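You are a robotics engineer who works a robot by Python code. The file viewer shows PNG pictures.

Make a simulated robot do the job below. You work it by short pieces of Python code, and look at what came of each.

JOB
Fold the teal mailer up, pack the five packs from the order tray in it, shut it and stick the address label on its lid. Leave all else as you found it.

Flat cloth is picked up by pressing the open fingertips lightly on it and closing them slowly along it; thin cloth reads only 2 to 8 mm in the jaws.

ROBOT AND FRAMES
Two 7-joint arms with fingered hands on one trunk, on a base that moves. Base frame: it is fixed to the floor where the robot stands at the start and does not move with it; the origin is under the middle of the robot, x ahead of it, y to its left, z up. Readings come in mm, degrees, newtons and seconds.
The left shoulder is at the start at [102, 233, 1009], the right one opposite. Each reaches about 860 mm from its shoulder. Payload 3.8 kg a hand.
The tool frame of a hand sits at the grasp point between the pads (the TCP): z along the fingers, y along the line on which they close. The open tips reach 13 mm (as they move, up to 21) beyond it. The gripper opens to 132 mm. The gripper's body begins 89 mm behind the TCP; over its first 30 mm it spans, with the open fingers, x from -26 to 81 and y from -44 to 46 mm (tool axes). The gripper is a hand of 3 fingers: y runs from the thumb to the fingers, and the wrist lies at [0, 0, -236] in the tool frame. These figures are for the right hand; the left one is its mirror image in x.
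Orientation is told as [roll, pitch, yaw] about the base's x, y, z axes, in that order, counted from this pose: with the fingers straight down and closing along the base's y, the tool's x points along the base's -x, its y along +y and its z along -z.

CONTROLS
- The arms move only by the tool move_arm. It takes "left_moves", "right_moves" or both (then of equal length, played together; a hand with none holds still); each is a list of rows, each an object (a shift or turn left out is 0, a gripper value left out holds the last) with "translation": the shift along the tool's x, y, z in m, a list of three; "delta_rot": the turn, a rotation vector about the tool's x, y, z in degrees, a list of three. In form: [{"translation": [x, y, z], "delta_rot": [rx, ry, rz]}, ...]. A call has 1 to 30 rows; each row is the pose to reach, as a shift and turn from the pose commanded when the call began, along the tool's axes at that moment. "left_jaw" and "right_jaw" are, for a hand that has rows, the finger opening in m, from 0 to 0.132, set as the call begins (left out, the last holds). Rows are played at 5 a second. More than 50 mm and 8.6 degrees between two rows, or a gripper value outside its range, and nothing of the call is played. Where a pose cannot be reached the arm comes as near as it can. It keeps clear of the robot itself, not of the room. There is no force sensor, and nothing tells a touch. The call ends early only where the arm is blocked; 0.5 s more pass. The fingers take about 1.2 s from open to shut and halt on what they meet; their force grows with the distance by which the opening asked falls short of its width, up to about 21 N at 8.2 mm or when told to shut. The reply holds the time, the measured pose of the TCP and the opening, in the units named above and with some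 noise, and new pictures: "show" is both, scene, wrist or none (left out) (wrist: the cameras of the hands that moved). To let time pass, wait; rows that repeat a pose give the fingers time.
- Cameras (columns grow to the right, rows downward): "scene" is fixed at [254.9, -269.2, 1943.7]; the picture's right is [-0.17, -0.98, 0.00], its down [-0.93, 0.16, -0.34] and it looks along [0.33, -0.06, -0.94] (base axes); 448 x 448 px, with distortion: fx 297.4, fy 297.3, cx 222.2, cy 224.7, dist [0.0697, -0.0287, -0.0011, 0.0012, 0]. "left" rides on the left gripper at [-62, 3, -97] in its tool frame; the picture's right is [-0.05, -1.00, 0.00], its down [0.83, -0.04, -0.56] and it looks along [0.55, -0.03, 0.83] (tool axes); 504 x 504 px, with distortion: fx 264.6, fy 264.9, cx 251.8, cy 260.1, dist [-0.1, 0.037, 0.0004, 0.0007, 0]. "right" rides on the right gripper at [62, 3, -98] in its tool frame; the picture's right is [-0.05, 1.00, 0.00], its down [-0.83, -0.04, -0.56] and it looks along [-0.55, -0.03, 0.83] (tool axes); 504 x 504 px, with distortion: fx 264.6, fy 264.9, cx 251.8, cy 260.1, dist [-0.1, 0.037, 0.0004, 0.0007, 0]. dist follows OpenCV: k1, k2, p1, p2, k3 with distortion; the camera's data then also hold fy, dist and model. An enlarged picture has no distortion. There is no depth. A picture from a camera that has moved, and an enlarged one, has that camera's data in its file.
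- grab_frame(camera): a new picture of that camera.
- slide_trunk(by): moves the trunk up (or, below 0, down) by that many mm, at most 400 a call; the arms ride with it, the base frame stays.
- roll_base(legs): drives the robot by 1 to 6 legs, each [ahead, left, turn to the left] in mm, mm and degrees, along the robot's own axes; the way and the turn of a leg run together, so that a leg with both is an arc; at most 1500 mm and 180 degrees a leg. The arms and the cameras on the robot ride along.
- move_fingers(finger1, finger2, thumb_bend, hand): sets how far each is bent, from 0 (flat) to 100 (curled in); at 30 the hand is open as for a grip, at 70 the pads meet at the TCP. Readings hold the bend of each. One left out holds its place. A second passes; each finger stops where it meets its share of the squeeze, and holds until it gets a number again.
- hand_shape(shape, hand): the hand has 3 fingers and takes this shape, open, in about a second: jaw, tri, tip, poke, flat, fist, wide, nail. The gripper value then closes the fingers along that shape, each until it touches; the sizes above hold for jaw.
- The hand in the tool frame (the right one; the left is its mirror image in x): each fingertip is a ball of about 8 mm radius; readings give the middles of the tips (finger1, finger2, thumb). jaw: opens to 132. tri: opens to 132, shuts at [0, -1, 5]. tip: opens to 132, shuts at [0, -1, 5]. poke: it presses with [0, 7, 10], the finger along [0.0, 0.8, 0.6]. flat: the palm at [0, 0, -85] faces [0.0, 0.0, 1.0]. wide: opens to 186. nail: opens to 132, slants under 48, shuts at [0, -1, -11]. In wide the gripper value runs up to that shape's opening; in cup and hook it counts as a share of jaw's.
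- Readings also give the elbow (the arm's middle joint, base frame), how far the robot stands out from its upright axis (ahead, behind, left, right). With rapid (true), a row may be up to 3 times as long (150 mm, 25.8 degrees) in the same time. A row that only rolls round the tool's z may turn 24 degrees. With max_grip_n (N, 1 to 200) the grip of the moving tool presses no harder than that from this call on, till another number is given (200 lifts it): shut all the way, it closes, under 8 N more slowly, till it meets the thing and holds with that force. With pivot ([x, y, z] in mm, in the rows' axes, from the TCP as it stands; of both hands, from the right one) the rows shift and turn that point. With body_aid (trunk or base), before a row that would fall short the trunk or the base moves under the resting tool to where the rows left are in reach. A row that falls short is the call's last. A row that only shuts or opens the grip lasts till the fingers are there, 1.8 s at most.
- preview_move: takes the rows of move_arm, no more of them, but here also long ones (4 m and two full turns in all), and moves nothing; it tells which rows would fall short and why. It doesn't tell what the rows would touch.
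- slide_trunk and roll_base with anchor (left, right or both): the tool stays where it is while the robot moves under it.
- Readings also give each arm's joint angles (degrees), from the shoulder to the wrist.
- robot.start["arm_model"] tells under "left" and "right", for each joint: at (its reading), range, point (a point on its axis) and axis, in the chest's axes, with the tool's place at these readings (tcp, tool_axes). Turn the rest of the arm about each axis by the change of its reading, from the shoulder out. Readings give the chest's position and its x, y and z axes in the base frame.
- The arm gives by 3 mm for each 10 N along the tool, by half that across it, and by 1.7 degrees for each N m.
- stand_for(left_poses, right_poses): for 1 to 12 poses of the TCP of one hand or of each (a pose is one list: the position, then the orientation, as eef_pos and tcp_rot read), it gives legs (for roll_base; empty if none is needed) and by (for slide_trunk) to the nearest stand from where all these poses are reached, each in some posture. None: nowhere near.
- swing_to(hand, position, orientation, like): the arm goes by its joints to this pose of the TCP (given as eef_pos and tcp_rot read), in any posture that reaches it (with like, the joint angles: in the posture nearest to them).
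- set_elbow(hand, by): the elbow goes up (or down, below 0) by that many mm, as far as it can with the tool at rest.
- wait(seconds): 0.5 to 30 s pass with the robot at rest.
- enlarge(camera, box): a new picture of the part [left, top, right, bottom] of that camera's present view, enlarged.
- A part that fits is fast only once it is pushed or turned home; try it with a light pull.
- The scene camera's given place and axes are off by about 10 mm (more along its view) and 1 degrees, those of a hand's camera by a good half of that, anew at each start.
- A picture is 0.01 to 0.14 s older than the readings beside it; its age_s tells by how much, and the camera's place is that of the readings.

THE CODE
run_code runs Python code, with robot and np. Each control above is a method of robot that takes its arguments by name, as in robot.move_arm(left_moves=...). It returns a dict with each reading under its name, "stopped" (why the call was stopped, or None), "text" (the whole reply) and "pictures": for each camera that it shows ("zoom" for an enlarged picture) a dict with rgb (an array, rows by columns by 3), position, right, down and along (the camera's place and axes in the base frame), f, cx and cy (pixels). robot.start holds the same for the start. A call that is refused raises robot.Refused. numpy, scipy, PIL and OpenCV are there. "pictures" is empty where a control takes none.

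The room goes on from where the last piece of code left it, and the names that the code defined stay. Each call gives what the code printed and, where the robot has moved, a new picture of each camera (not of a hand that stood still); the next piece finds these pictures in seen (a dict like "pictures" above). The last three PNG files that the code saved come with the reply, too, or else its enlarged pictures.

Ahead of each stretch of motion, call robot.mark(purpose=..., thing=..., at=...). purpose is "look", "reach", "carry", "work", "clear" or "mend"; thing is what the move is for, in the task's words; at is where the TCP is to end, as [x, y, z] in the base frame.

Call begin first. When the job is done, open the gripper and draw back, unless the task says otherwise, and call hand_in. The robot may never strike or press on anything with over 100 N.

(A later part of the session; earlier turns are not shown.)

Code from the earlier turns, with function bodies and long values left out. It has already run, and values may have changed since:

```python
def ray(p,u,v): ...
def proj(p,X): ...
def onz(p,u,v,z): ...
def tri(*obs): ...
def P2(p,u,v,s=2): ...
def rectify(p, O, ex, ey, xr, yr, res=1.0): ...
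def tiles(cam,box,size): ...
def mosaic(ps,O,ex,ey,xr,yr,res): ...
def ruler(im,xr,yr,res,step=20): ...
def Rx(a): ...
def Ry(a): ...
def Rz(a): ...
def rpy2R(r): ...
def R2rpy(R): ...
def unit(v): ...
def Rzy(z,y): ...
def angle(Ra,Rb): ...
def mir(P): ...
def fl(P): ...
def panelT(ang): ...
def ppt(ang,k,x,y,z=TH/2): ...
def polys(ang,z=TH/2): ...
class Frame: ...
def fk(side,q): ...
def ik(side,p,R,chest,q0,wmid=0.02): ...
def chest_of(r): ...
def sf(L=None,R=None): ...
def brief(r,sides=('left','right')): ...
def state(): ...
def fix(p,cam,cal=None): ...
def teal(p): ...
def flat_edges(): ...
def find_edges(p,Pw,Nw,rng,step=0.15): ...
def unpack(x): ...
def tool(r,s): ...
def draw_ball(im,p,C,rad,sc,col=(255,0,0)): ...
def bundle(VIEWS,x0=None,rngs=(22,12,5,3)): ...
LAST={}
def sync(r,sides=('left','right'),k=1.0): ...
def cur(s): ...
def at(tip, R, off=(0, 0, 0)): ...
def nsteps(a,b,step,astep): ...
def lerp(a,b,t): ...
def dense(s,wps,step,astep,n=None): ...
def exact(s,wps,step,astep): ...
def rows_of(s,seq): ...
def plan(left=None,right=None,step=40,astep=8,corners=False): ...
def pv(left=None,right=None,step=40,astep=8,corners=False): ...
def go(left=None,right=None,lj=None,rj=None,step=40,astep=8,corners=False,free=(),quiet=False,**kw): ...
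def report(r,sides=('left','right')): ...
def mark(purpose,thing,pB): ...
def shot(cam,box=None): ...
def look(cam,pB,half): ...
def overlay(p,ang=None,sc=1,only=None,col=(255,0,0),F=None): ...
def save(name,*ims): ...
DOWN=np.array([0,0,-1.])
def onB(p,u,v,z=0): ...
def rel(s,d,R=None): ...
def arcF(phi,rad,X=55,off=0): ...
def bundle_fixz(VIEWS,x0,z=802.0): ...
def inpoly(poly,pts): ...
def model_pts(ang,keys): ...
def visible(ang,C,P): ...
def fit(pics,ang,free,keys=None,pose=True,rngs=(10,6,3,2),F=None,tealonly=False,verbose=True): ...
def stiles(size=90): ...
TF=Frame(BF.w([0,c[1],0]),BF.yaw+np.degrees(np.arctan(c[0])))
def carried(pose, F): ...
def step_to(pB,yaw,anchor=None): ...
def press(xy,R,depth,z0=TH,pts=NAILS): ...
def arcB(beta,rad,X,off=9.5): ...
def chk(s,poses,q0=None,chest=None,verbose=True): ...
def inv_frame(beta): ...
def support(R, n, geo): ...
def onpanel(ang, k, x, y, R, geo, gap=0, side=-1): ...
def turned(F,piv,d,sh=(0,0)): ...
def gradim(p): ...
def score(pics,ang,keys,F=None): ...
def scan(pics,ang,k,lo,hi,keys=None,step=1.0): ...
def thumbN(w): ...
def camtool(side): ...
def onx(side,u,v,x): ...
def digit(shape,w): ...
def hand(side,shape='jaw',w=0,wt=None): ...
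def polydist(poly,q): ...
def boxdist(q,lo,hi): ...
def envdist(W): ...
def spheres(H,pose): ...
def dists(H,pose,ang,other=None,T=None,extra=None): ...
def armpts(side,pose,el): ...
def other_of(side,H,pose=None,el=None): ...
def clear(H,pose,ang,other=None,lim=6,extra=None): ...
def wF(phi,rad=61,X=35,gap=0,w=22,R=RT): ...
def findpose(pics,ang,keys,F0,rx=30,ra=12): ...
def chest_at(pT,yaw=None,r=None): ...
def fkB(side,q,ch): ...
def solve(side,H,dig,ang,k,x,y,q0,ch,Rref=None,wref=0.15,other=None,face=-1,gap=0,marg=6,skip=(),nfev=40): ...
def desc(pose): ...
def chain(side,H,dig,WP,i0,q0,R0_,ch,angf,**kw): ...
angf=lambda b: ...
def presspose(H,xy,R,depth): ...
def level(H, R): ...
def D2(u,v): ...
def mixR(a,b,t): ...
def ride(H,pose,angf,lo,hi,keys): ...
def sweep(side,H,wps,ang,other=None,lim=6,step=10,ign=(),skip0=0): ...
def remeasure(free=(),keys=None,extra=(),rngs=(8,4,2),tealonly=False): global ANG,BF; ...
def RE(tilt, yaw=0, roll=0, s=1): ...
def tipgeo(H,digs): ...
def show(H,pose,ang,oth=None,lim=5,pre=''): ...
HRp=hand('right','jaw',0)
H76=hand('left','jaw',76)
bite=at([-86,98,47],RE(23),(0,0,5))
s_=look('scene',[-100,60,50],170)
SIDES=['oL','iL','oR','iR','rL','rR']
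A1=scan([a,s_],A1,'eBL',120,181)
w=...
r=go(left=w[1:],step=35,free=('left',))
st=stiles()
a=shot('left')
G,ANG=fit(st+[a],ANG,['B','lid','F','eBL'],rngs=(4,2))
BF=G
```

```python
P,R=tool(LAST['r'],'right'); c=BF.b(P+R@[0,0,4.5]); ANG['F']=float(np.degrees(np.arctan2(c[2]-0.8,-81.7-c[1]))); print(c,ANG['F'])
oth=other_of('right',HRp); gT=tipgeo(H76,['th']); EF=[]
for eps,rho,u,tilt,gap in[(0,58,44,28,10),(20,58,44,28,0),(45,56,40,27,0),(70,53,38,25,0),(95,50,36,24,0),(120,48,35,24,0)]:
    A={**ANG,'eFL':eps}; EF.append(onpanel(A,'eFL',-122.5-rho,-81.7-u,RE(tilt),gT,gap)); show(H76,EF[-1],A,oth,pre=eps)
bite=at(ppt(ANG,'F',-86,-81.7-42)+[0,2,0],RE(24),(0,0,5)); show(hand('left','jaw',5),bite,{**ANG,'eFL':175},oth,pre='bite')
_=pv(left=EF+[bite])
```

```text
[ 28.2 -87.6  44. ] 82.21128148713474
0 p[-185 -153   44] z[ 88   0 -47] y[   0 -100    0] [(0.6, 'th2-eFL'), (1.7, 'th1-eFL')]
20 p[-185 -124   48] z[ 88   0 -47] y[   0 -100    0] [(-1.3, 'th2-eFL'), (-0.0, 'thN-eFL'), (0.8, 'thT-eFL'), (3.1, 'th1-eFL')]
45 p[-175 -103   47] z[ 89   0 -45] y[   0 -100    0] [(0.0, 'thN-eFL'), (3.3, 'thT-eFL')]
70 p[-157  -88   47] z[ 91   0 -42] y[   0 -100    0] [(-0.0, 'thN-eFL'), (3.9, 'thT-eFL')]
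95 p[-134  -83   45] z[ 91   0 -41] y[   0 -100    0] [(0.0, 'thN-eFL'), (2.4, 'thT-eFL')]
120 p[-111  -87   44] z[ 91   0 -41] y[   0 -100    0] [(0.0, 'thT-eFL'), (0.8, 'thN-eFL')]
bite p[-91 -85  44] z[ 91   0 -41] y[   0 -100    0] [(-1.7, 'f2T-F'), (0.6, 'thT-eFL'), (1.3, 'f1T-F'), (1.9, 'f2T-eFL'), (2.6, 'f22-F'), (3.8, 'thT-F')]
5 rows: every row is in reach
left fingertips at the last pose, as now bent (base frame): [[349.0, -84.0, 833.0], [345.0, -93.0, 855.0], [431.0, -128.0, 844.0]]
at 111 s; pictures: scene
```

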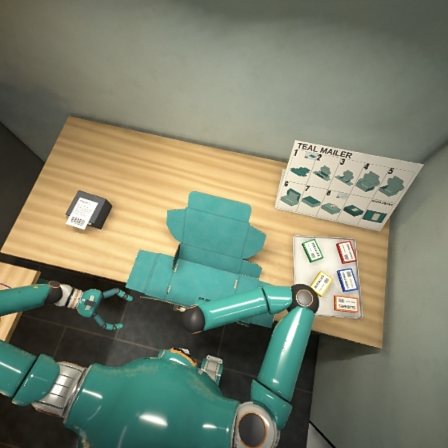

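```python
sh=np.array([0,-2.0,0]); EF=[(p+sh,R) for p,R in EF]; bite=(bite[0]+sh,bite[1])
mark('work','front left ear of the teal mailer',bite[0])
r=go(left=EF,step=20,corners=True)
r=go(left=[bite]*3,lj=0,step=10,max_grip_n=16,corners=True)
if r['left_grip_width']>14: r=go(left=[bite]*2,lj=0,corners=True)
a=shot('left'); s_=look('scene',[-100,-40,50],170)
save('a.png',overlay(a),overlay(s_,{**ANG,'eFL':172}))
```

```text
t113.8 l B [-109.5  -87.3   41.7] err [ 1.4  1.7 -2. ] aerr [0.1 0.4 0.3] w 76.3 q [36, 84, -43, 130, -44, 32, 5] tips [[-12.4, 46.0, 4.9], [11.8, 45.8, 5.6], [-0.2, -46.5, 4.6]]
t115.3 l B [-90.8 -87.4  44.6] err [-0.2 -0.   0.2] aerr [-0.3  0.1 -0.1] w 38.1 q [40, 81, -47, 131, -49, 29, 11] tips [[-11.6, 27.0, 5.2], [12.2, 27.3, 5.0], [0.1, -27.1, 3.6]]
t116.2 l B [-91.1 -87.7  44.7] err [-0.5 -0.3  0.3] aerr [-0.3  0.1 -0.1] w 11.6 q [40, 81, -47, 131, -49, 29, 11] tips [[-11.8, 13.7, 4.8], [12.2, 12.7, 5.7], [0.4, -15.7, 3.9]]
at 116 s; pictures: scene, left, a.png
```

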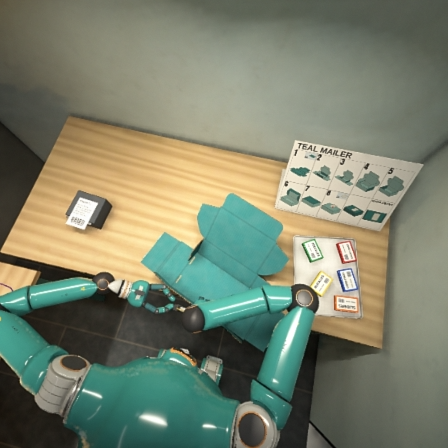

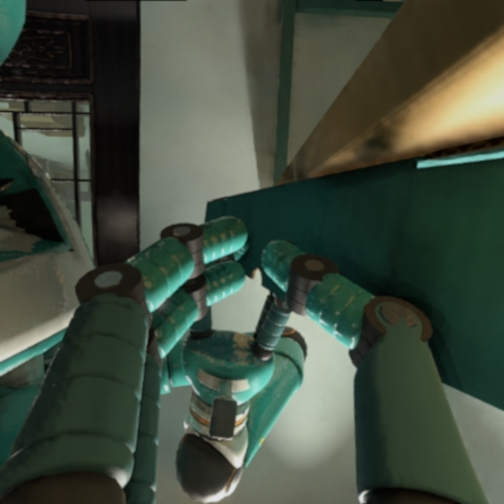

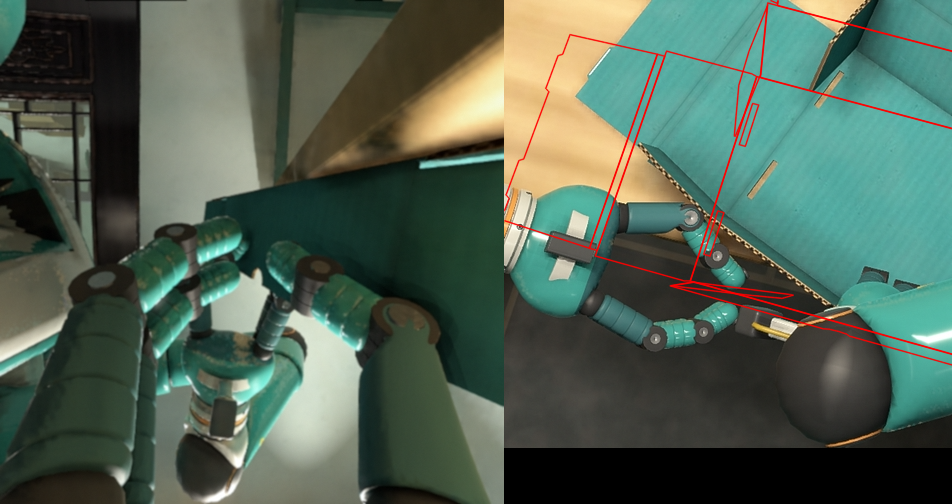

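```python
print(LAST['r']['right_fingertips'],LAST['r']['right_bend'],LAST['r']['right_grip_width'])
mark('mend','teal mailer',[-230,-175,55])
r=go(left=[at([-130,-130,48],RE(25),(0,0,5)),at([-230,-185,55],RE(28),(0,0,5))],lj=76,step=25,max_grip_n=200,free=('left',))
print(r['right_fingertips'],r['right_bend'],r['right_grip_width'])
ANG.update(eFL=5,F=76)
p=shot('scene',[100,150,310,360]); save('a.png',overlay(p,ANG),overlay(shot('right')))
```

```text
[[12.6, 10.2, 5.6], [-11.6, 4.4, 3.8], [0.5, -7.7, 3.7]] [68.0, 72.0, 71.0] 0.0
t118.5 l B [-235.  -184.2   55.5] err [-0.5  0.8 -1.8] aerr [-0.  -0.1 -0.2] w 80.1 q [-3, 124, -33, 133, 17, 45, -68] tips [[-11.8, 45.9, 5.2], [11.9, 46.1, 4.7], [0.3, -48.1, 4.7]]
[[11.7, 5.6, 4.5], [-11.6, 6.8, 4.6], [0.5, -7.7, 3.7]] [71.0, 71.0, 71.0] 0.0
at 118 s; pictures: scene, left, a.png
```

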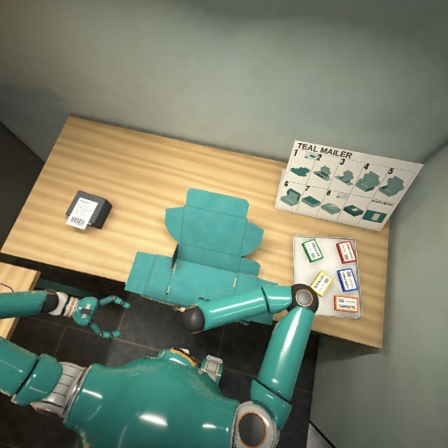

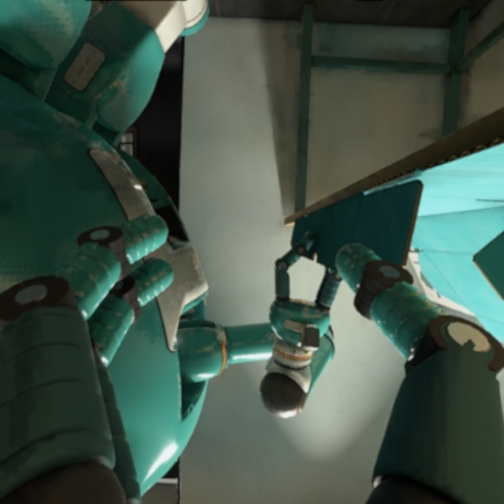

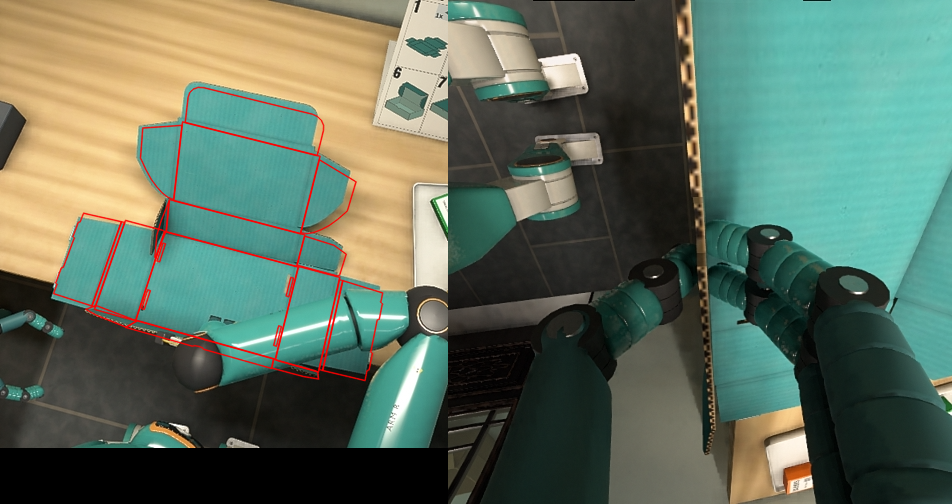

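```python
RV=Rzy(DOWN,[0,1,0]); H110=hand('right','jaw',110)
G,_=fit(stiles(),ANG,[],keys=SIDES,tealonly=True); BF=G
p0,R0_=cur('right')
mark('mend','base of the teal mailer',[15,0,7])
r=go(right=[(p0,R0_),(p0+[0,-6,50],R0_)],rj=40,step=30,corners=True,quiet=True)
w=[at([22,-30,102],RV),at([15,0,85],RV),at([15,0,22],RV)]
sweep('right',H110,w[1:],{**ANG,'F':70},skip0=8)
r=go(right=w,rj=110,step=35,free=('right',))
r=go(right=[at([15,0,7],RV)],step=8)
st=stiles(); a=shot('left'); G,_=fit(st,ANG,[],keys=SIDES,tealonly=True); BF=G
ANG=scan(st+[a],{**ANG,'eFL':10},'F',50,80,['F','eFR']); ANG=scan(st+[a],ANG,'eFL',-5,50)
G,ANG=fit(st+[a],ANG,['B','lid','F','eBL','eFL'],rngs=(4,2)); BF=G; print(TF.b(BF.O),BF.yaw-TF.yaw)
save('a.png',overlay(a,ANG),overlay(look('scene',[-60,0,50],220),ANG))
```

```text
fit n 195 inl 193 pose d [-3.3  0.4  2. ] {}
sweep []
t122.0 r B [14.9  0.4 19.9] err [-0.1  0.4 -2.1] aerr [-0.  -0.2 -0.1] w 111.3 q [99, 40, -75, 112, 82, -88, 93] tips [[11.6, 62.6, 5.5], [-11.1, 62.2, 5.7], [-0.2, -64.1, 3.8]]
t122.8 r B [14.6  0.2 13.7] err [-0.4  0.2  6.7] aerr [ 0.3 -0.1 -0.1] w 110.6 q [98, 39, -75, 112, 81, -88, 93] tips [[12.3, 63.4, 4.8], [-11.1, 62.2, 5.7], [-0.2, -64.1, 3.8]]
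fit n 175 inl 175 pose d [-0.1  0.1 -0. ] {}
scan F [(78.0, 1797), (73.0, 1299), (61.0, 442)]
scan eFL [(4.0, 635), (2.0, 569), (-4.0, 339)]
fit n 1090 inl 819 pose d [0.1 0.2 0. ] {'B': 48.0, 'lid': 4.4, 'F': 75.8, 'eBL': 93.7, 'eFL': 5.0}
[-41.3  54.1   0. ] 0.6531617767240334
at 123 s; pictures: scene, right, a.png
```

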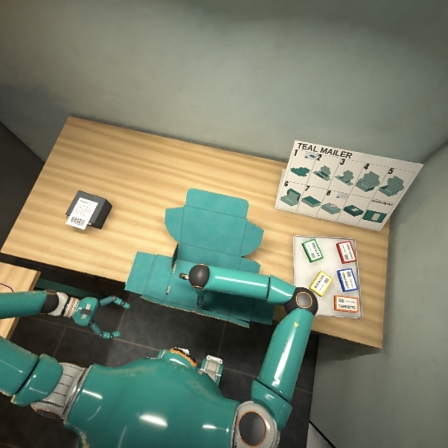

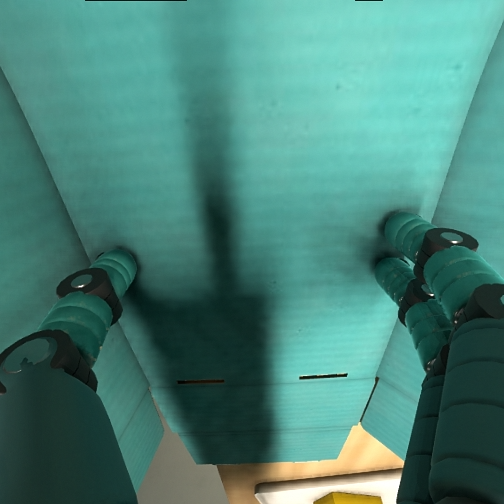

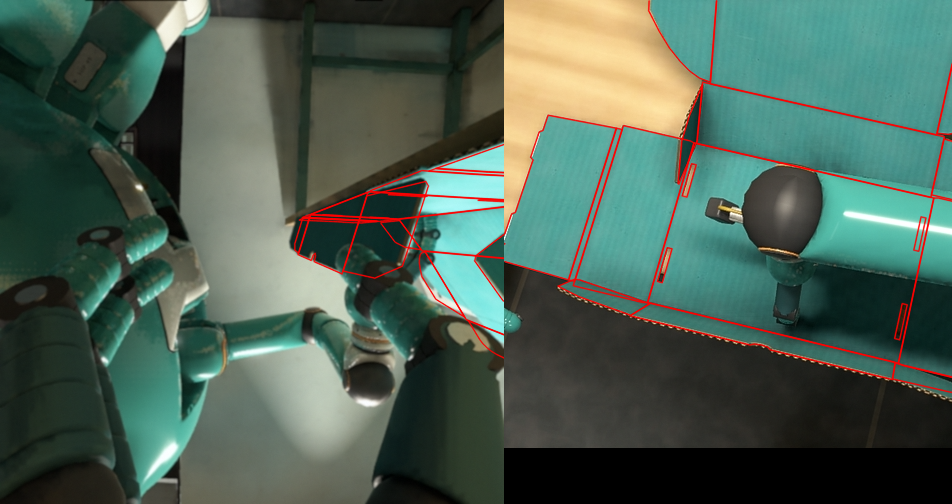

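```python
ANG.update(B=51,lid=1)
oth=other_of('right',H110); EF=[]
for eps,rho,u,tilt,gap,Fw in[(3,64,26,28,10,75),(20,64,26,28,0,84),(45,62,28,27,0,85),(70,57,31,25,0,81),(95,52,33,24,0,75),(120,48,34,24,0,68)]:
    A={**ANG,'eFL':eps,'F':Fw}; EF.append(onpanel(A,'eFL',-122.5-rho,-81.7-u,RE(tilt),gT,gap)); show(H76,EF[-1],A,oth,pre=eps)
bite=at(ppt({'F':76},'F',-86,-81.7-42)+[0,2,0],RE(24),(0,0,5))
mark('work','front left ear of the teal mailer',bite[0])
r=go(left=[(EF[0][0]+[-30,-5,8],EF[0][1])]+EF,step=20,corners=True)
a=shot('left'); s_=look('scene',[-100,-40,50],170)
save('a.png',overlay(s_,{**ANG,'eFL':120,'F':68}))
```

```text
3 p[-192 -150   24] z[ 88   0 -47] y[   0 -100    0] [(2.3, 'th2-eFL')]
20 p[-190 -118   30] z[ 88   0 -47] y[   0 -100    0] [(-0.0, 'thN-eFL'), (0.6, 'th2-eFL'), (0.9, 'thT-eFL')]
45 p[-180  -96   34] z[ 89   0 -45] y[   0 -100    0] [(-0.0, 'thN-eFL'), (3.4, 'thT-eFL')]
70 p[-159  -84   41] z[ 91   0 -42] y[   0 -100    0] [(-0.0, 'thN-eFL'), (3.9, 'thT-eFL')]
95 p[-134  -86   48] z[ 91   0 -41] y[   0 -100    0] [(-0.0, 'thN-eFL'), (2.4, 'thT-eFL')]
120 p[-111  -98   52] z[ 91   0 -41] y[   0 -100    0] [(0.0, 'thT-eFL'), (0.7, 'thN-eFL')]
t126.7 l B [-111.7  -97.9   50. ] err [-0.8  0.1 -1.6] aerr [ 0.1  0.2 -0.2] w 77.2 q [32, 86, -40, 134, -43, 28, 5] tips [[-11.8, 45.9, 5.2], [11.9, 46.1, 4.7], [-0.1, -47.8, 4.8]]
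at 127 s; pictures: scene, left, a.png
```

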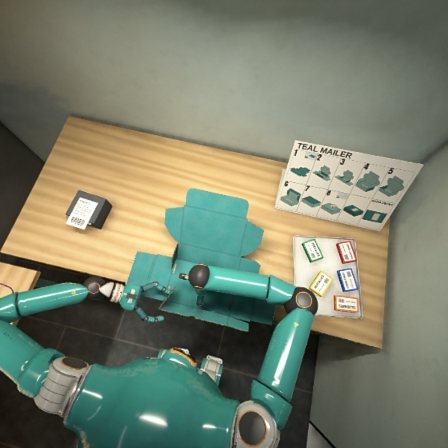

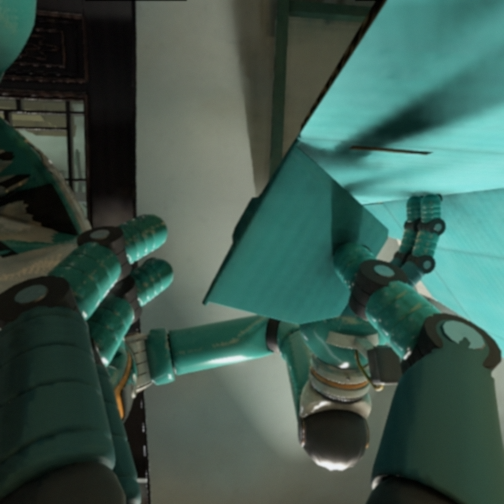

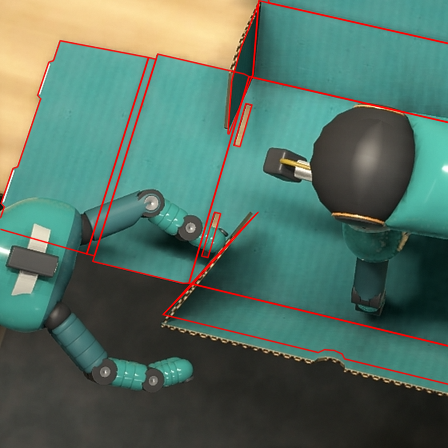

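```python
r=go(left=[bite]*3,lj=9,step=10,corners=True)
if r['left_grip_width']>16: r=go(left=[bite]*2,corners=True)
a=shot('left'); s_=look('scene',[-100,-40,50],170); A1=scan([a,s_],{**ANG,'F':76},'eFL',140,181); ia=overlay(s_,A1)
mark('clear','front left ear of the teal mailer',[-215,-80,75])
w=[at([-100,-95,48],RE(24),(0,0,5)),at([-150,-98,55],RE(25),(0,0,5)),at([-205,-85,75],RE(30),(0,0,5))]
r=go(left=[cur('left')]*2+w,lj=76,step=30,corners=True,free=('left',))
st=stiles(); a=shot('left'); ANG=scan(st+[a],ANG,'eFL',60,120)
G,ANG=fit(st+[a],ANG,['B','lid','F','eBL','eFL'],rngs=(4,2)); BF=G; print(TF.b(BF.O),BF.yaw-TF.yaw)
save('a.png',ia,overlay(a,ANG),overlay(look('scene',[-60,0,50],220),ANG))
```

```text
t128.2 l B [-90.3 -89.6  42.4] err [ 0.2  0.2 -1.2] aerr [ 0.1  0.2 -0.2] w 28.5 q [39, 82, -47, 133, -50, 26, 12] tips [[-11.9, 13.6, 2.7], [11.7, 15.9, 4.2], [0.3, -22.8, 1.5]]
t129.1 l B [-90.3 -89.7  42.6] err [ 0.3  0.2 -1. ] aerr [ 0.   0.2 -0.3] w 14.2 q [39, 82, -47, 133, -50, 26, 12] tips [[-11.7, 3.8, 2.6], [12.3, 5.4, 2.7], [0.2, -15.6, 2.1]]
scan eFL [(173.0, 314), (164.0, 47), (155.0, 44)]
t132.2 l B [-210.2  -84.4   78. ] err [-0.8  0.6  0.5] aerr [-0.  0.  0.] w 77.2 q [9, 106, -17, 127, -16, 41, -18] tips [[-11.8, 45.9, 4.9], [11.6, 45.5, 5.0], [-0.4, -47.8, 3.8]]
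scan eFL [(89.0, 1087), (92.0, 874), (102.0, 575)]
fit n 1210 inl 913 pose d [0.9 0.  0.1] {'B': 48.1, 'lid': 3.1, 'F': 73.0, 'eBL': 92.9, 'eFL': 90.2}
[-40.4  54.2   0. ] 0.7265941161170417
at 132 s; pictures: scene, left, a.png
```

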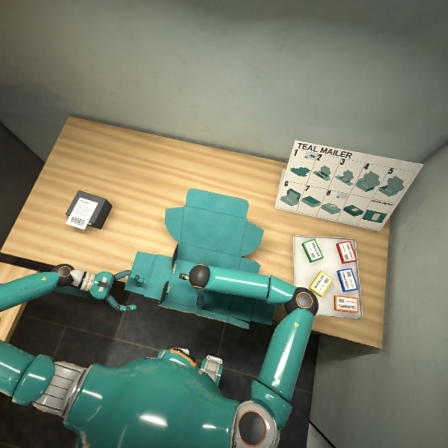

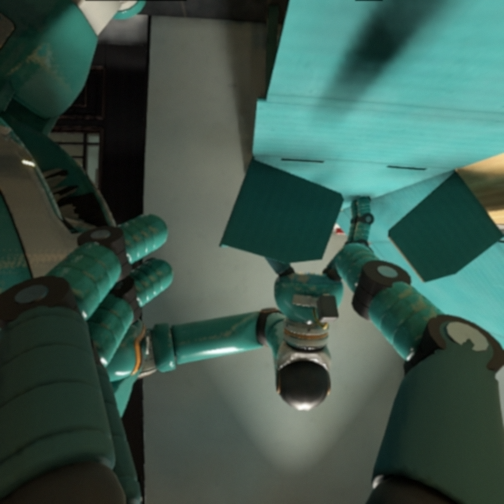

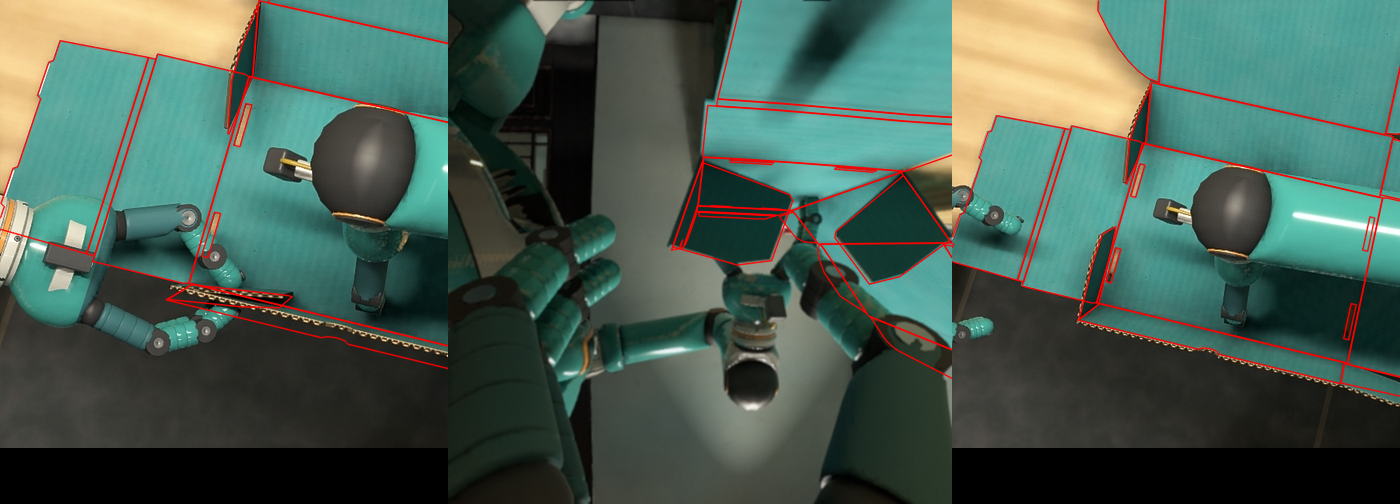

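```python
ANG.update(B=49.5,lid=1.5,F=73)
RVl=Rzy(DOWN,[0,-1,0]); HL110=hand('left','jaw',110); holdL=at([-15,4,7],RVl)
HR76=hand('right','jaw',76); gFr=tipgeo(HR76,['f1','f2']); gTr=tipgeo(HR76,['th'])
othL=other_of('left',HL110,holdL,np.array([-320,-150,320.]))
EBr=[]
for eps,rho,u,B,tilt,gap in[(0,60,54,49.5,31,14),(20,60,52,55,31,0),(45,58,46,57,28,0),(70,54,40,55,25,0),(95,50,36,51,22,0),(118,48,34,48,21,0)]:
    A={**ANG,'B':B,'eBR':eps}; ps=onpanel(A,'eBR',122.5+rho,81.7+u,RE(tilt,s=-1),gFr,gap)
    if eps==0: ps=(ps[0]+[0,0,8],ps[1])
    EBr.append(ps); show(HR76,ps,A,othL,10,pre=eps)
pre=(EBr[0][0]+[38,0,30],EBr[0][1]); show(HR76,pre,ANG,othL,12)
Rr0=cur('right')[1]; Rmid=Ry(25)@Rzy(DOWN,[-1,0,0]); print((Rmid*100).round())
wr=[at([20,0,70],Rr0),(np.array([70,0,135.]),mixR(Rr0,Rmid,0.35)),(np.array([200,40,130.]),Rmid),(np.array([250,150,95.]),mixR(Rmid,pre[1],0.85)),pre]
Rl0=cur('left')[1]
wl=[(np.array([-200,-75,115.]),mixR(Rl0,RVl,0.15)),(np.array([-110,-20,135.]),mixR(Rl0,RVl,0.7)),at([-25,4,95],RVl),at([-15,4,24],RVl)]
sweep('right',hand('right','jaw',90),wr+[EBr[0]],ANG,skip0=2); sweep('left',HL110,wl,ANG)
seq=plan(wl,wr); print(len(seq['left']),min(np.min(np.linalg.norm(spheres(HL110,a)[:,None]-spheres(HR76,b)[None],axis=2)-HL110[1][:,None]-HR76[1][None]) for a,b in zip(seq['left'],seq['right'])))
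_=pv(left=wl,right=wr+EBr)
```

```text
0 p[187 186  33] z[-86   0 -52] y[   0 -100    0] [(-4.6, 'cam-tray'), (2.3, 'f22-eBR'), (6.6, 'f21-eBR'), (8.8, 'f2T-eBR'), (9.7, 'f12-eBR')]
20 p[189 154  49] z[-86   0 -52] y[   0 -100    0] [(-2.2, 'f22-eBR'), (0.0, 'f2T-eBR'), (0.2, 'f2N-eBR'), (2.6, 'cam-tray'), (4.4, 'f21-eBR')]
45 p[182 131  56] z[-88   0 -47] y[   0 -100    0] [(-0.0, 'f2N-eBR'), (2.8, 'f2T-eBR'), (5.2, 'f22-eBR')]
70 p[164 115  61] z[-91   0 -42] y[   0 -100    0] [(0.0, 'f2N-eBR'), (3.7, 'f2T-eBR'), (9.1, 'f22-eBR')]
95 p[138 111  63] z[-93   0 -37] y[   0 -100    0] [(0.0, 'f2N-eBR'), (2.4, 'f2T-eBR'), (7.7, 'f1N-eBR'), (9.6, 'th2-fR'), (9.8, 'f22-eBR'), (9.8, 'th1-fR')]
118 p[113 116  59] z[-93   0 -36] y[   0 -100    0] [(0.0, 'f2T-eBR'), (0.1, 'th0-fR'), (0.3, 'f2N-eBR'), (0.6, 'f1T-eBR'), (0.9, 'f1N-eBR'), (6.2, 'th1-fR')]
 p[225 186  63] z[-86   0 -52] y[   0 -100    0] [(7.8, 'cam-tray')]
[[   0.  -91.  -42.]
 [-100.    0.    0.]
 [   0.   42.  -91.]]
sweep [((-11.6, 62), 'cam-tray'), ((-1.5, 63), 'f22-eBR'), ((-0.0, 62), 'f2T-eBR'), ((0.4, 61), 'f2N-eBR'), ((5.1, 63), 'f21-eBR')]
sweep []
26 141.35034903871852
30 rows: right hand would fall short: row 26 (row 26: the arm is stretched; short by 11.0 mm and 111.0 degrees; another posture of the arm reaches the last pose; with body_aid the robot looks for a place from which the rows are in reach)
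left fingertips at the last pose, as now bent (base frame): [[402.0, -180.0, 821.0], [392.0, -202.0, 821.0], [483.0, -229.0, 821.0]]
right fingertips at the last pose, as now bent (base frame): [[435.0, -344.0, 847.0], [437.0, -337.0, 870.0], [551.0, -392.0, 859.0]]
at 132 s; pictures: scene
```

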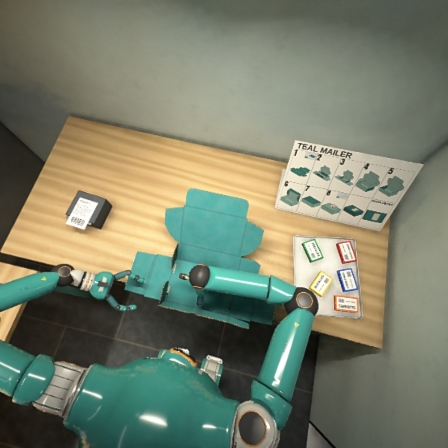

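```python
EBr=[]
for eps,rho,u,B,tilt,gap in[(0,60,52,49.5,39,17),(20,60,50,55,37,0),(45,58,46,57,31,0),(70,54,40,55,26,0),(95,50,36,51,22,0),(118,48,34,48,21,0)]:
    A={**ANG,'B':B,'eBR':eps}; ps=onpanel(A,'eBR',122.5+rho,81.7+u,RE(tilt,s=-1),gFr,gap)
    if eps==0: ps=(ps[0]+[0,0,8],ps[1])
    EBr.append(ps); show(HR76,ps,A,othL,8,pre=eps)
pre=(EBr[0][0]+[36,0,34],EBr[0][1]); show(HR76,pre,ANG,othL,12)
wr=[at([20,0,70],Rr0),(np.array([70,0,135.]),mixR(Rr0,Rmid,0.35)),(np.array([200,40,130.]),Rmid),(np.array([245,150,95.]),mixR(Rmid,pre[1],0.85)),pre]
e,Q,E=chk('right',plan(right=wr)['right']); print(Q[::3].round())
_=pv(right=wr); _=pv(right=wr+EBr)
```

```text
0 p[186 186  31] z[-78   0 -63] y[   0 -100    0] [(0.3, 'cam-tray'), (1.2, 'f22-eBR'), (5.0, 'f21-eBR'), (7.8, 'f1N-table')]
20 p[189 153  47] z[-80   0 -60] y[   0 -100    0] [(-4.0, 'f22-eBR'), (-0.0, 'f2T-eBR'), (0.8, 'f2N-eBR'), (2.5, 'f21-eBR')]
45 p[182 131  57] z[-86   0 -52] y[   0 -100    0] [(-0.0, 'f2N-eBR'), (2.6, 'f2T-eBR'), (4.7, 'f22-eBR')]
70 p[164 115  61] z[-90   0 -44] y[   0 -100    0] [(-0.0, 'f2N-eBR'), (3.7, 'f2T-eBR')]
95 p[138 111  63] z[-93   0 -37] y[   0 -100    0] [(0.0, 'f2N-eBR'), (2.4, 'f2T-eBR'), (7.7, 'f1N-eBR')]
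118 p[113 116  59] z[-93   0 -36] y[   0 -100    0] [(0.0, 'f2T-eBR'), (0.1, 'th0-fR'), (0.3, 'f2N-eBR'), (0.6, 'f1T-eBR'), (0.9, 'f1N-eBR'), (6.2, 'th1-fR')]
 p[222 186  65] z[-78   0 -63] y[   0 -100    0] []
  err 0.0 qmin [  58   43  -86   66   90  -90 -165] qmax [119  88 -17 128 115 -64  93] elbow [ 429. -109.  171.] zmin 171.0
[[ 109.   43.  -83.  113.   90.  -81.   93.]
 [ 119.   55.  -85.  122.   96.  -74.   73.]
 [ 115.   69.  -80.  127.   98.  -71.   42.]
 [ 105.   81.  -74.  126.  103.  -67.    3.]
 [  93.   88.  -65.  118.  113.  -67.  -39.]
 [  80.   88.  -54.  112.  114.  -64.  -70.]
 [  65.   81.  -37.  103.  114.  -68. -101.]
 [  58.   68.  -22.   88.  111.  -79. -132.]
 [  65.   51.  -17.   66.  103.  -90. -165.]]
25 rows: every row is in reach
right fingertips at the last pose, as now bent (base frame): [[454.0, -477.0, 853.0], [459.0, -463.0, 872.0], [572.0, -521.0, 864.0]]
30 rows: every row is in reach
right fingertips at the last pose, as now bent (base frame): [[435.0, -344.0, 847.0], [437.0, -337.0, 870.0], [551.0, -392.0, 859.0]]
at 132 s; pictures: scene
```

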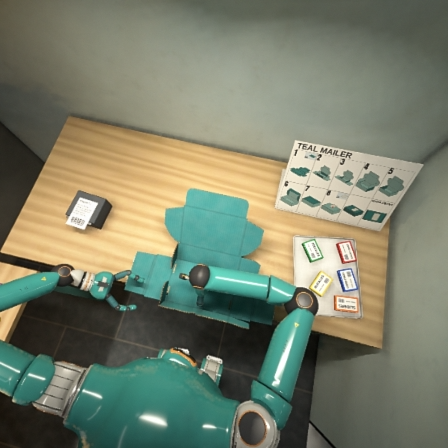

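```python
def RR(tilt,yaw=0): return Rz(yaw)@Rzy([-np.cos(np.radians(tilt)),0,-np.sin(np.radians(tilt))],[0,1,0])
EBr=[]
for eps,rho,u,B,tilt,gap in[(0,62,52,49.5,20,16),(20,62,46,55,20,0),(45,60,42,57,20,0),(70,55,38,55,20,0),(95,51,35,51,20,0),(118,48,33,47,19,0)]:
    A={**ANG,'B':B,'eBR':eps}; ps=onpanel(A,'eBR',122.5+rho,81.7+u,RR(tilt),gTr,gap); EBr.append(ps); show(HR76,ps,A,othL,8,pre=eps)
biteB=at(ppt({'B':64},'B',88,81.7+48)+[0,-2,0],RR(18),(0,0,5)); show(hand('right','jaw',10),biteB,{**ANG,'B':64,'eBR':170},othL,8,pre='bite')
pre=(EBr[0][0]+[48,0,25],EBr[0][1]); show(HR76,pre,ANG,othL,12)
wr=[at([20,0,70],Rr0),(np.array([70,0,130.]),mixR(Rr0,pre[1],0.2)),(np.array([210,20,125.]),mixR(Rr0,pre[1],0.65)),(np.array([250,130,80.]),mixR(Rr0,pre[1],0.95)),pre]
m1=sweep('right',hand('right','jaw',90),wr+[EBr[0]],ANG,skip0=2); m2=sweep('left',HL110,wl,ANG)
seq=plan(wl,wr); m3=min(np.min(np.linalg.norm(spheres(HL110,a)[:,None]-spheres(HR76,b)[None],axis=2)-HL110[1][:,None]-HR76[1][None]) for a,b in zip(seq['left'],seq['right'])); print(m3)
_1=pv(left=wl,right=wr); _2=pv(right=wr+EBr+[biteB])
```

```text
0 p[189 181  26] z[-94   0 -34] y[  0 100   0] [(-12.0, 'cuff-tray'), (4.2, 'f2N-table'), (4.5, 'f2T-table'), (5.4, 'th2-eBR'), (7.3, 'f22-table'), (7.7, 'th1-eBR')]
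20 p[189 145  47] z[-94   0 -34] y[  0 100   0] [(-0.7, 'th2-eBR'), (-0.0, 'thN-eBR'), (0.7, 'thT-eBR'), (6.9, 'th1-eBR')]
45 p[178 123  56] z[-94   0 -34] y[  0 100   0] [(-0.0, 'thN-eBR'), (3.3, 'thT-eBR'), (6.3, 'th2-eBR')]
70 p[158 111  61] z[-94   0 -34] y[  0 100   0] [(-0.0, 'thN-eBR'), (3.8, 'thT-eBR')]
95 p[134 110  62] z[-94   0 -34] y[  0 100   0] [(0.0, 'thN-eBR'), (0.8, 'f11-fR'), (2.4, 'thT-eBR'), (2.5, 'f12-fR'), (3.2, 'f10-fR'), (4.7, 'f1T-fR')]
118 p[113 116  58] z[-95   0 -33] y[  0 100   0] [(-9.7, 'f10-fR'), (-1.5, 'f11-fR'), (0.0, 'thT-eBR'), (0.3, 'thN-eBR'), (2.4, 'f12-fR'), (4.7, 'f12-lid')]
bite p[ 93 101  45] z[-95   0 -31] y[  0 100   0] [(-3.8, 'f1T-B'), (-1.3, 'thT-eBR'), (-0.6, 'f12-B'), (2.5, 'f12-lid'), (2.7, 'f1T-eBR'), (2.7, 'thN-eBR')]
 p[237 181  51] z[-94   0 -34] y[  0 100   0] []
sweep [((-12.0, 55), 'cuff-tray'), ((2.7, 55), 'th2-eBR'), ((4.0, 52), 'thN-eBR'), ((4.4, 55), 'f2N-table'), ((4.5, 55), 'f2T-table'), ((5.2, 53), 'thT-eBR')]
sweep []
133.44266097281144
13 rows: every row is in reach
left fingertips at the last pose, as now bent (base frame): [[402.0, -180.0, 821.0], [392.0, -202.0, 821.0], [483.0, -229.0, 821.0]]
right fingertips at the last pose, as now bent (base frame): [[562.0, -526.0, 861.0], [559.0, -535.0, 839.0], [444.0, -481.0, 851.0]]
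18 rows: every row is in reach
right fingertips at the last pose, as now bent (base frame): [[546.0, -362.0, 857.0], [543.0, -370.0, 834.0], [428.0, -317.0, 846.0]]
at 132 s; pictures: scene
```

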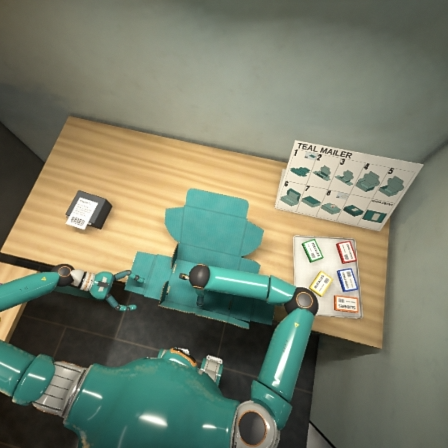

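```python
HR96=hand('right','jaw',96); g96=tipgeo(HR96,['th']); EBr=[]
for eps,rho,u,B,tilt,gap in[(0,62,57,49.5,30,17),(20,62,47,55,26,0),(45,60,42,57,22,0),(70,55,38,55,20,0),(95,51,35,51,20,0),(118,48,33,49,19,0)]:
    A={**ANG,'B':B,'eBR':eps}; ps=onpanel(A,'eBR',122.5+rho,81.7+u,RR(tilt),g96,gap); EBr.append(ps); show(HR96,ps,A,othL,6,pre=eps)
pre=(EBr[0][0]+[45,0,28],EBr[0][1])
wr=[at([20,0,70],Rr0),(np.array([70,0,130.]),mixR(Rr0,pre[1],0.2)),(np.array([210,20,125.]),mixR(Rr0,pre[1],0.65)),(np.array([250,135,85.]),mixR(Rr0,pre[1],0.95)),pre]
m1=sweep('right',HR96,wr+[EBr[0]],ANG,skip0=2); _1=pv(left=wl,right=wr)
if m1>0 and 'every row' in _1['text']:
    mark('reach','back right ear and base of the teal mailer',EBr[0][0])
    r=go(left=wl,right=wr,lj=110,rj=96,free=('left','right'))
    st=remeasure(['B','lid','F'],extra=[shot('right')],rngs=(5,3,2))
    r=go(left=[at([-15,4,7],RVl)],right=[EBr[0]],step=14)
    save('a.png',overlay(shot('right'),ANG),overlay(look('scene',[60,60,50],220),ANG))
```

```text
0 p[189 195  30] z[-87   0 -50] y[  0 100   0] []
20 p[189 156  48] z[-90   0 -44] y[  0 100   0] [(-0.0, 'thN-eBR'), (1.3, 'th2-eBR'), (1.4, 'thT-eBR')]
45 p[178 133  56] z[-93   0 -37] y[  0 100   0] [(0.0, 'thN-eBR'), (3.5, 'thT-eBR')]
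70 p[158 121  61] z[-94   0 -34] y[  0 100   0] [(0.0, 'thN-eBR'), (3.4, 'thT-eBR')]
95 p[133 120  62] z[-94   0 -34] y[  0 100   0] [(0.0, 'thN-eBR'), (1.2, 'thT-eBR')]
118 p[113 125  58] z[-95   0 -33] y[  0 100   0] [(-2.0, 'f10-fR'), (-0.0, 'thT-eBR'), (2.0, 'thN-eBR')]
sweep []
12 rows: every row is in reach
left fingertips at the last pose, as now bent (base frame): [[402.0, -180.0, 821.0], [392.0, -202.0, 821.0], [483.0, -229.0, 821.0]]
right fingertips at the last pose, as now bent (base frame): [[577.0, -527.0, 866.0], [572.0, -539.0, 846.0], [458.0, -484.0, 857.0]]
t135.8 l B [-16.7   6.6  21.9] err [-1.7  2.6 -2.1] aerr [ 0.   0.1 -0.3] w 109.1 q [94, 38, -69, 110, -101, 93, 91] tips [[-12.1, 63.2, 5.5], [11.6, 61.7, 4.9], [-0.3, -64.8, 4.6]]
t135.8 r B [232.2 197.2  55.8] err [-1.5  2.3 -1.8] aerr [0.  0.  0.3] w 94.8 q [73, 58, -44, 53, 134, -82, -2] tips [[12.2, 56.2, 6.6], [-11.3, 56.3, 4.7], [-0.3, -57.7, 4.0]]
fit n 1088 inl 844 pose d [-0.8 -0.2  0. ] {'B': 48.5, 'lid': -1.6, 'F': 71.5}
t137.0 l B [-14.8   5.5  14.3] err [0.2 1.5 7.3] aerr [-0.3  0.  -0.4] w 109.1 q [93, 38, -69, 110, -102, 92, 91] tips [[-12.1, 63.2, 5.5], [12.2, 62.7, 4.8], [-0.3, -64.8, 4.6]]
t137.0 r B [185.7 193.2  30.5] err [-2.9 -1.8  0.9] aerr [ 0.1 -0.1  0.2] w 94.8 q [71, 56, -47, 58, 133, -74, 0] tips [[12.2, 56.2, 6.6], [-11.3, 56.3, 4.7], [-0.3, -57.7, 4.0]]
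at 137 s; pictures: scene, right, left, a.png
```

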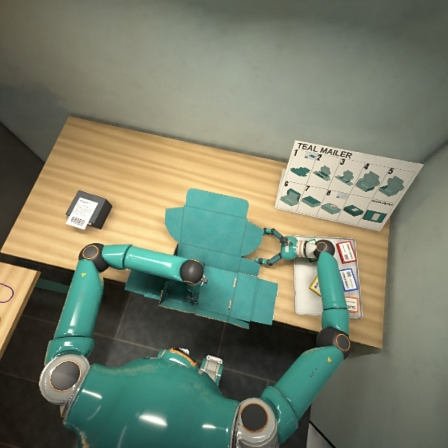

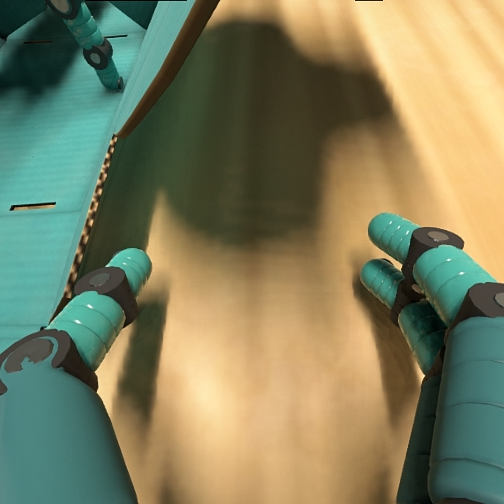

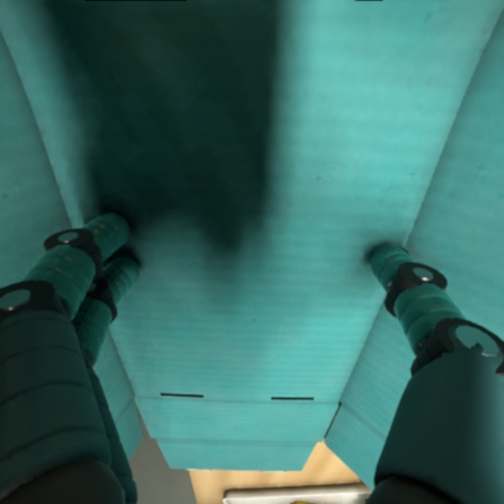

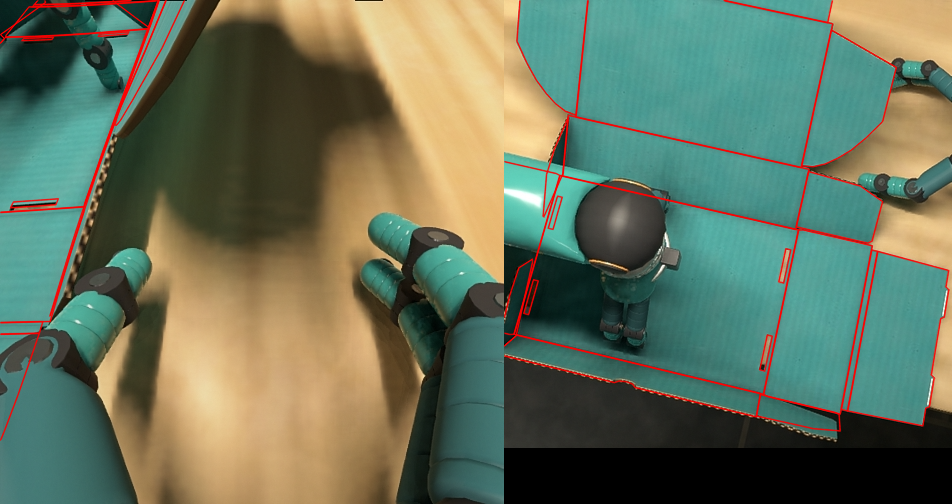

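```python
ANG.update(B=47.5,lid=0)
mark('work','back right ear of the teal mailer',biteB[0])
r=go(right=EBr[1:],step=20,corners=True)
save('a.png',overlay(shot('right'),{**ANG,'eBR':118,'B':49},only=['eBR','B']),overlay(look('scene',[100,80,50],170),{**ANG,'eBR':118,'B':49}))
```

```text
t139.7 r B [111.4 122.4  59.2] err [-1.2 -2.1  1.3] aerr [-0.1  0.   0.1] w 96.9 q [60, 60, -42, 85, 139, -58, 5] tips [[12.2, 56.2, 6.6], [-11.3, 56.3, 4.7], [1.0, -57.2, 4.3]]
at 140 s; pictures: scene, right, a.png
```

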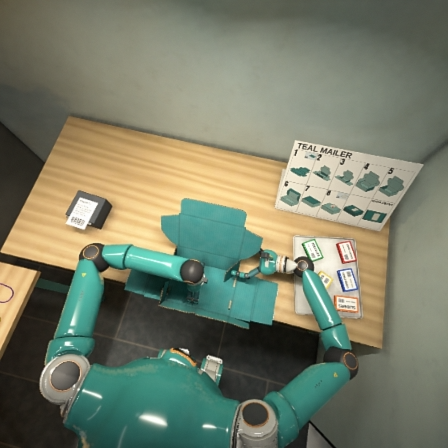

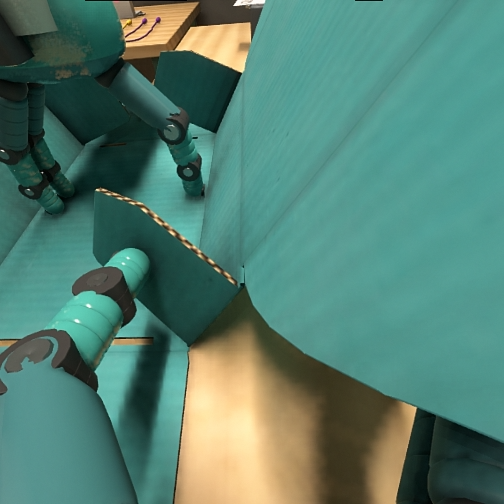

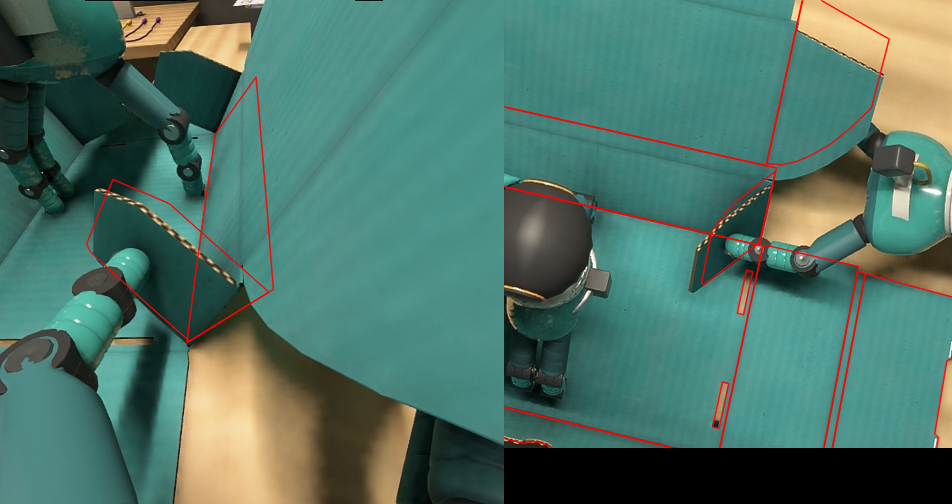

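```python
biteB=(biteB[0]+[0,3,2],biteB[1])
r=go(right=[biteB]*3,rj=10,step=10,corners=True)
if r['right_grip_width']>17: r=go(right=[biteB]*2,corners=True)
a=shot('right'); s_=look('scene',[100,80,50],170); A1=scan([s_],{**ANG,'eBR':170},'B',50,90,['lid','fR','B']); A1=scan([a,s_],A1,'eBR',140,181); ia=overlay(s_,A1)
EFr=[]
for eps,rho,u,tilt,gap,Fw in[(0,64,32,26,12,72),(20,64,30,26,0,81),(45,62,30,24,0,82),(70,57,32,22,0,78),(95,52,34,20,0,72),(120,48,34,20,0,63)]:
    A={**ANG,'eFR':eps,'F':Fw,'eBR':90}; EFr.append(onpanel(A,'eFR',122.5+rho,-81.7-u,RR(tilt),gFr,gap)); show(HR76,EFr[-1],A,othL,pre=eps)
w=[at([100,112,54],RR(19),(0,0,5)),at([150,120,62],RR(20),(0,0,5)),at([220,112,66],RR(22),(0,0,5)),at([240,10,66],RR(24),(0,0,5)),(EFr[0][0]+[45,0,22],EFr[0][1])]
_=pv(right=w+EFr)
if 'every row' in _['text']:
    mark('reach','front right ear of the teal mailer',EFr[0][0])
    r=go(right=[cur('right')]*2+w[:1],rj=76,corners=True,quiet=True)
    r=go(right=w[1:],step=35,free=('right',))
    st=stiles(); ANG=scan(st+[shot('left')],ANG,'eBR',60,120)
    G,ANG=fit(st,ANG,['B','lid','F','eBL','eFL','eBR'],rngs=(4,2)); BF=G
    save('a.png',ia,overlay(shot('right'),ANG),overlay(look('scene',[60,0,50],220),ANG))
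```

```text
t141.4 r B [ 91.9 102.7  48. ] err [-0.8 -1.1  0.5] aerr [0.1 0.  0.2] w 47.3 q [57, 60, -43, 90, 138, -54, 5] tips [[12.1, 19.0, 4.8], [-12.2, 17.8, 4.2], [-0.2, -44.1, 3.9]]
t142.4 r B [ 91.1 102.2  49.2] err [-1.7 -1.6  1.7] aerr [0.2 0.  0.1] w 20.2 q [57, 60, -43, 90, 138, -54, 5] tips [[11.3, 2.4, 3.2], [-11.1, 0.9, 2.0], [-0.5, -25.0, 2.8]]
scan B [(74.0, 359), (70.0, 162), (68.0, 150)]
scan eBR [(165.0, 247), (172.0, 210), (170.0, 200)]
0 p[ 191 -161   26] z[-90   0 -44] y[  0 100   0] [(1.3, 'f12-eFR'), (2.6, 'f11-eFR')]
20 p[ 192 -123   34] z[-90   0 -44] y[  0 100   0] [(-0.7, 'f12-eFR'), (-0.0, 'f1N-eFR'), (0.9, 'f1T-eFR'), (4.6, 'f11-eFR')]
45 p[ 183 -101   37] z[-91   0 -41] y[  0 100   0] [(-0.0, 'f1N-eFR'), (3.4, 'f1T-eFR')]
70 p[164 -88  44] z[-93   0 -37] y[  0 100   0] [(-0.0, 'f1N-eFR'), (3.9, 'f1T-eFR')]
95 p[138 -88  51] z[-94   0 -34] y[  0 100   0] [(-0.0, 'f1N-eFR'), (2.3, 'f1T-eFR')]
120 p[ 112 -102   54] z[-94   0 -34] y[  0 100   0] [(0.0, 'f1T-eFR'), (0.9, 'f1N-eFR'), (2.0, 'f2T-eFR'), (2.9, 'f2N-eFR')]
16 rows: every row is in reach
right fingertips at the last pose, as now bent (base frame): [[295.0, -277.0, 867.0], [289.0, -284.0, 845.0], [270.0, -270.0, 856.0]]
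t147.5 r B [ 233.6 -162.9   48.3] err [-2.4 -1.8  0.4] aerr [ 0.2  0.1 -0.1] w 74.1 q [-23, 77, 14, 128, 138, -56, -8] tips [[10.8, 45.3, 5.4], [-11.9, 45.9, 5.0], [0.0, -45.9, 4.2]]
scan eBR [(91.0, 676), (95.0, 502), (99.0, 219)]
fit n 892 inl 731 pose d [ 0.3 -0.  -0.1] {'B': 51.4, 'lid': -6.5, 'F': 71.4, 'eBL': 90.7, 'eFL': 90.7, 'eBR': 91.1}
at 147 s; pictures: scene, right, a.png
```

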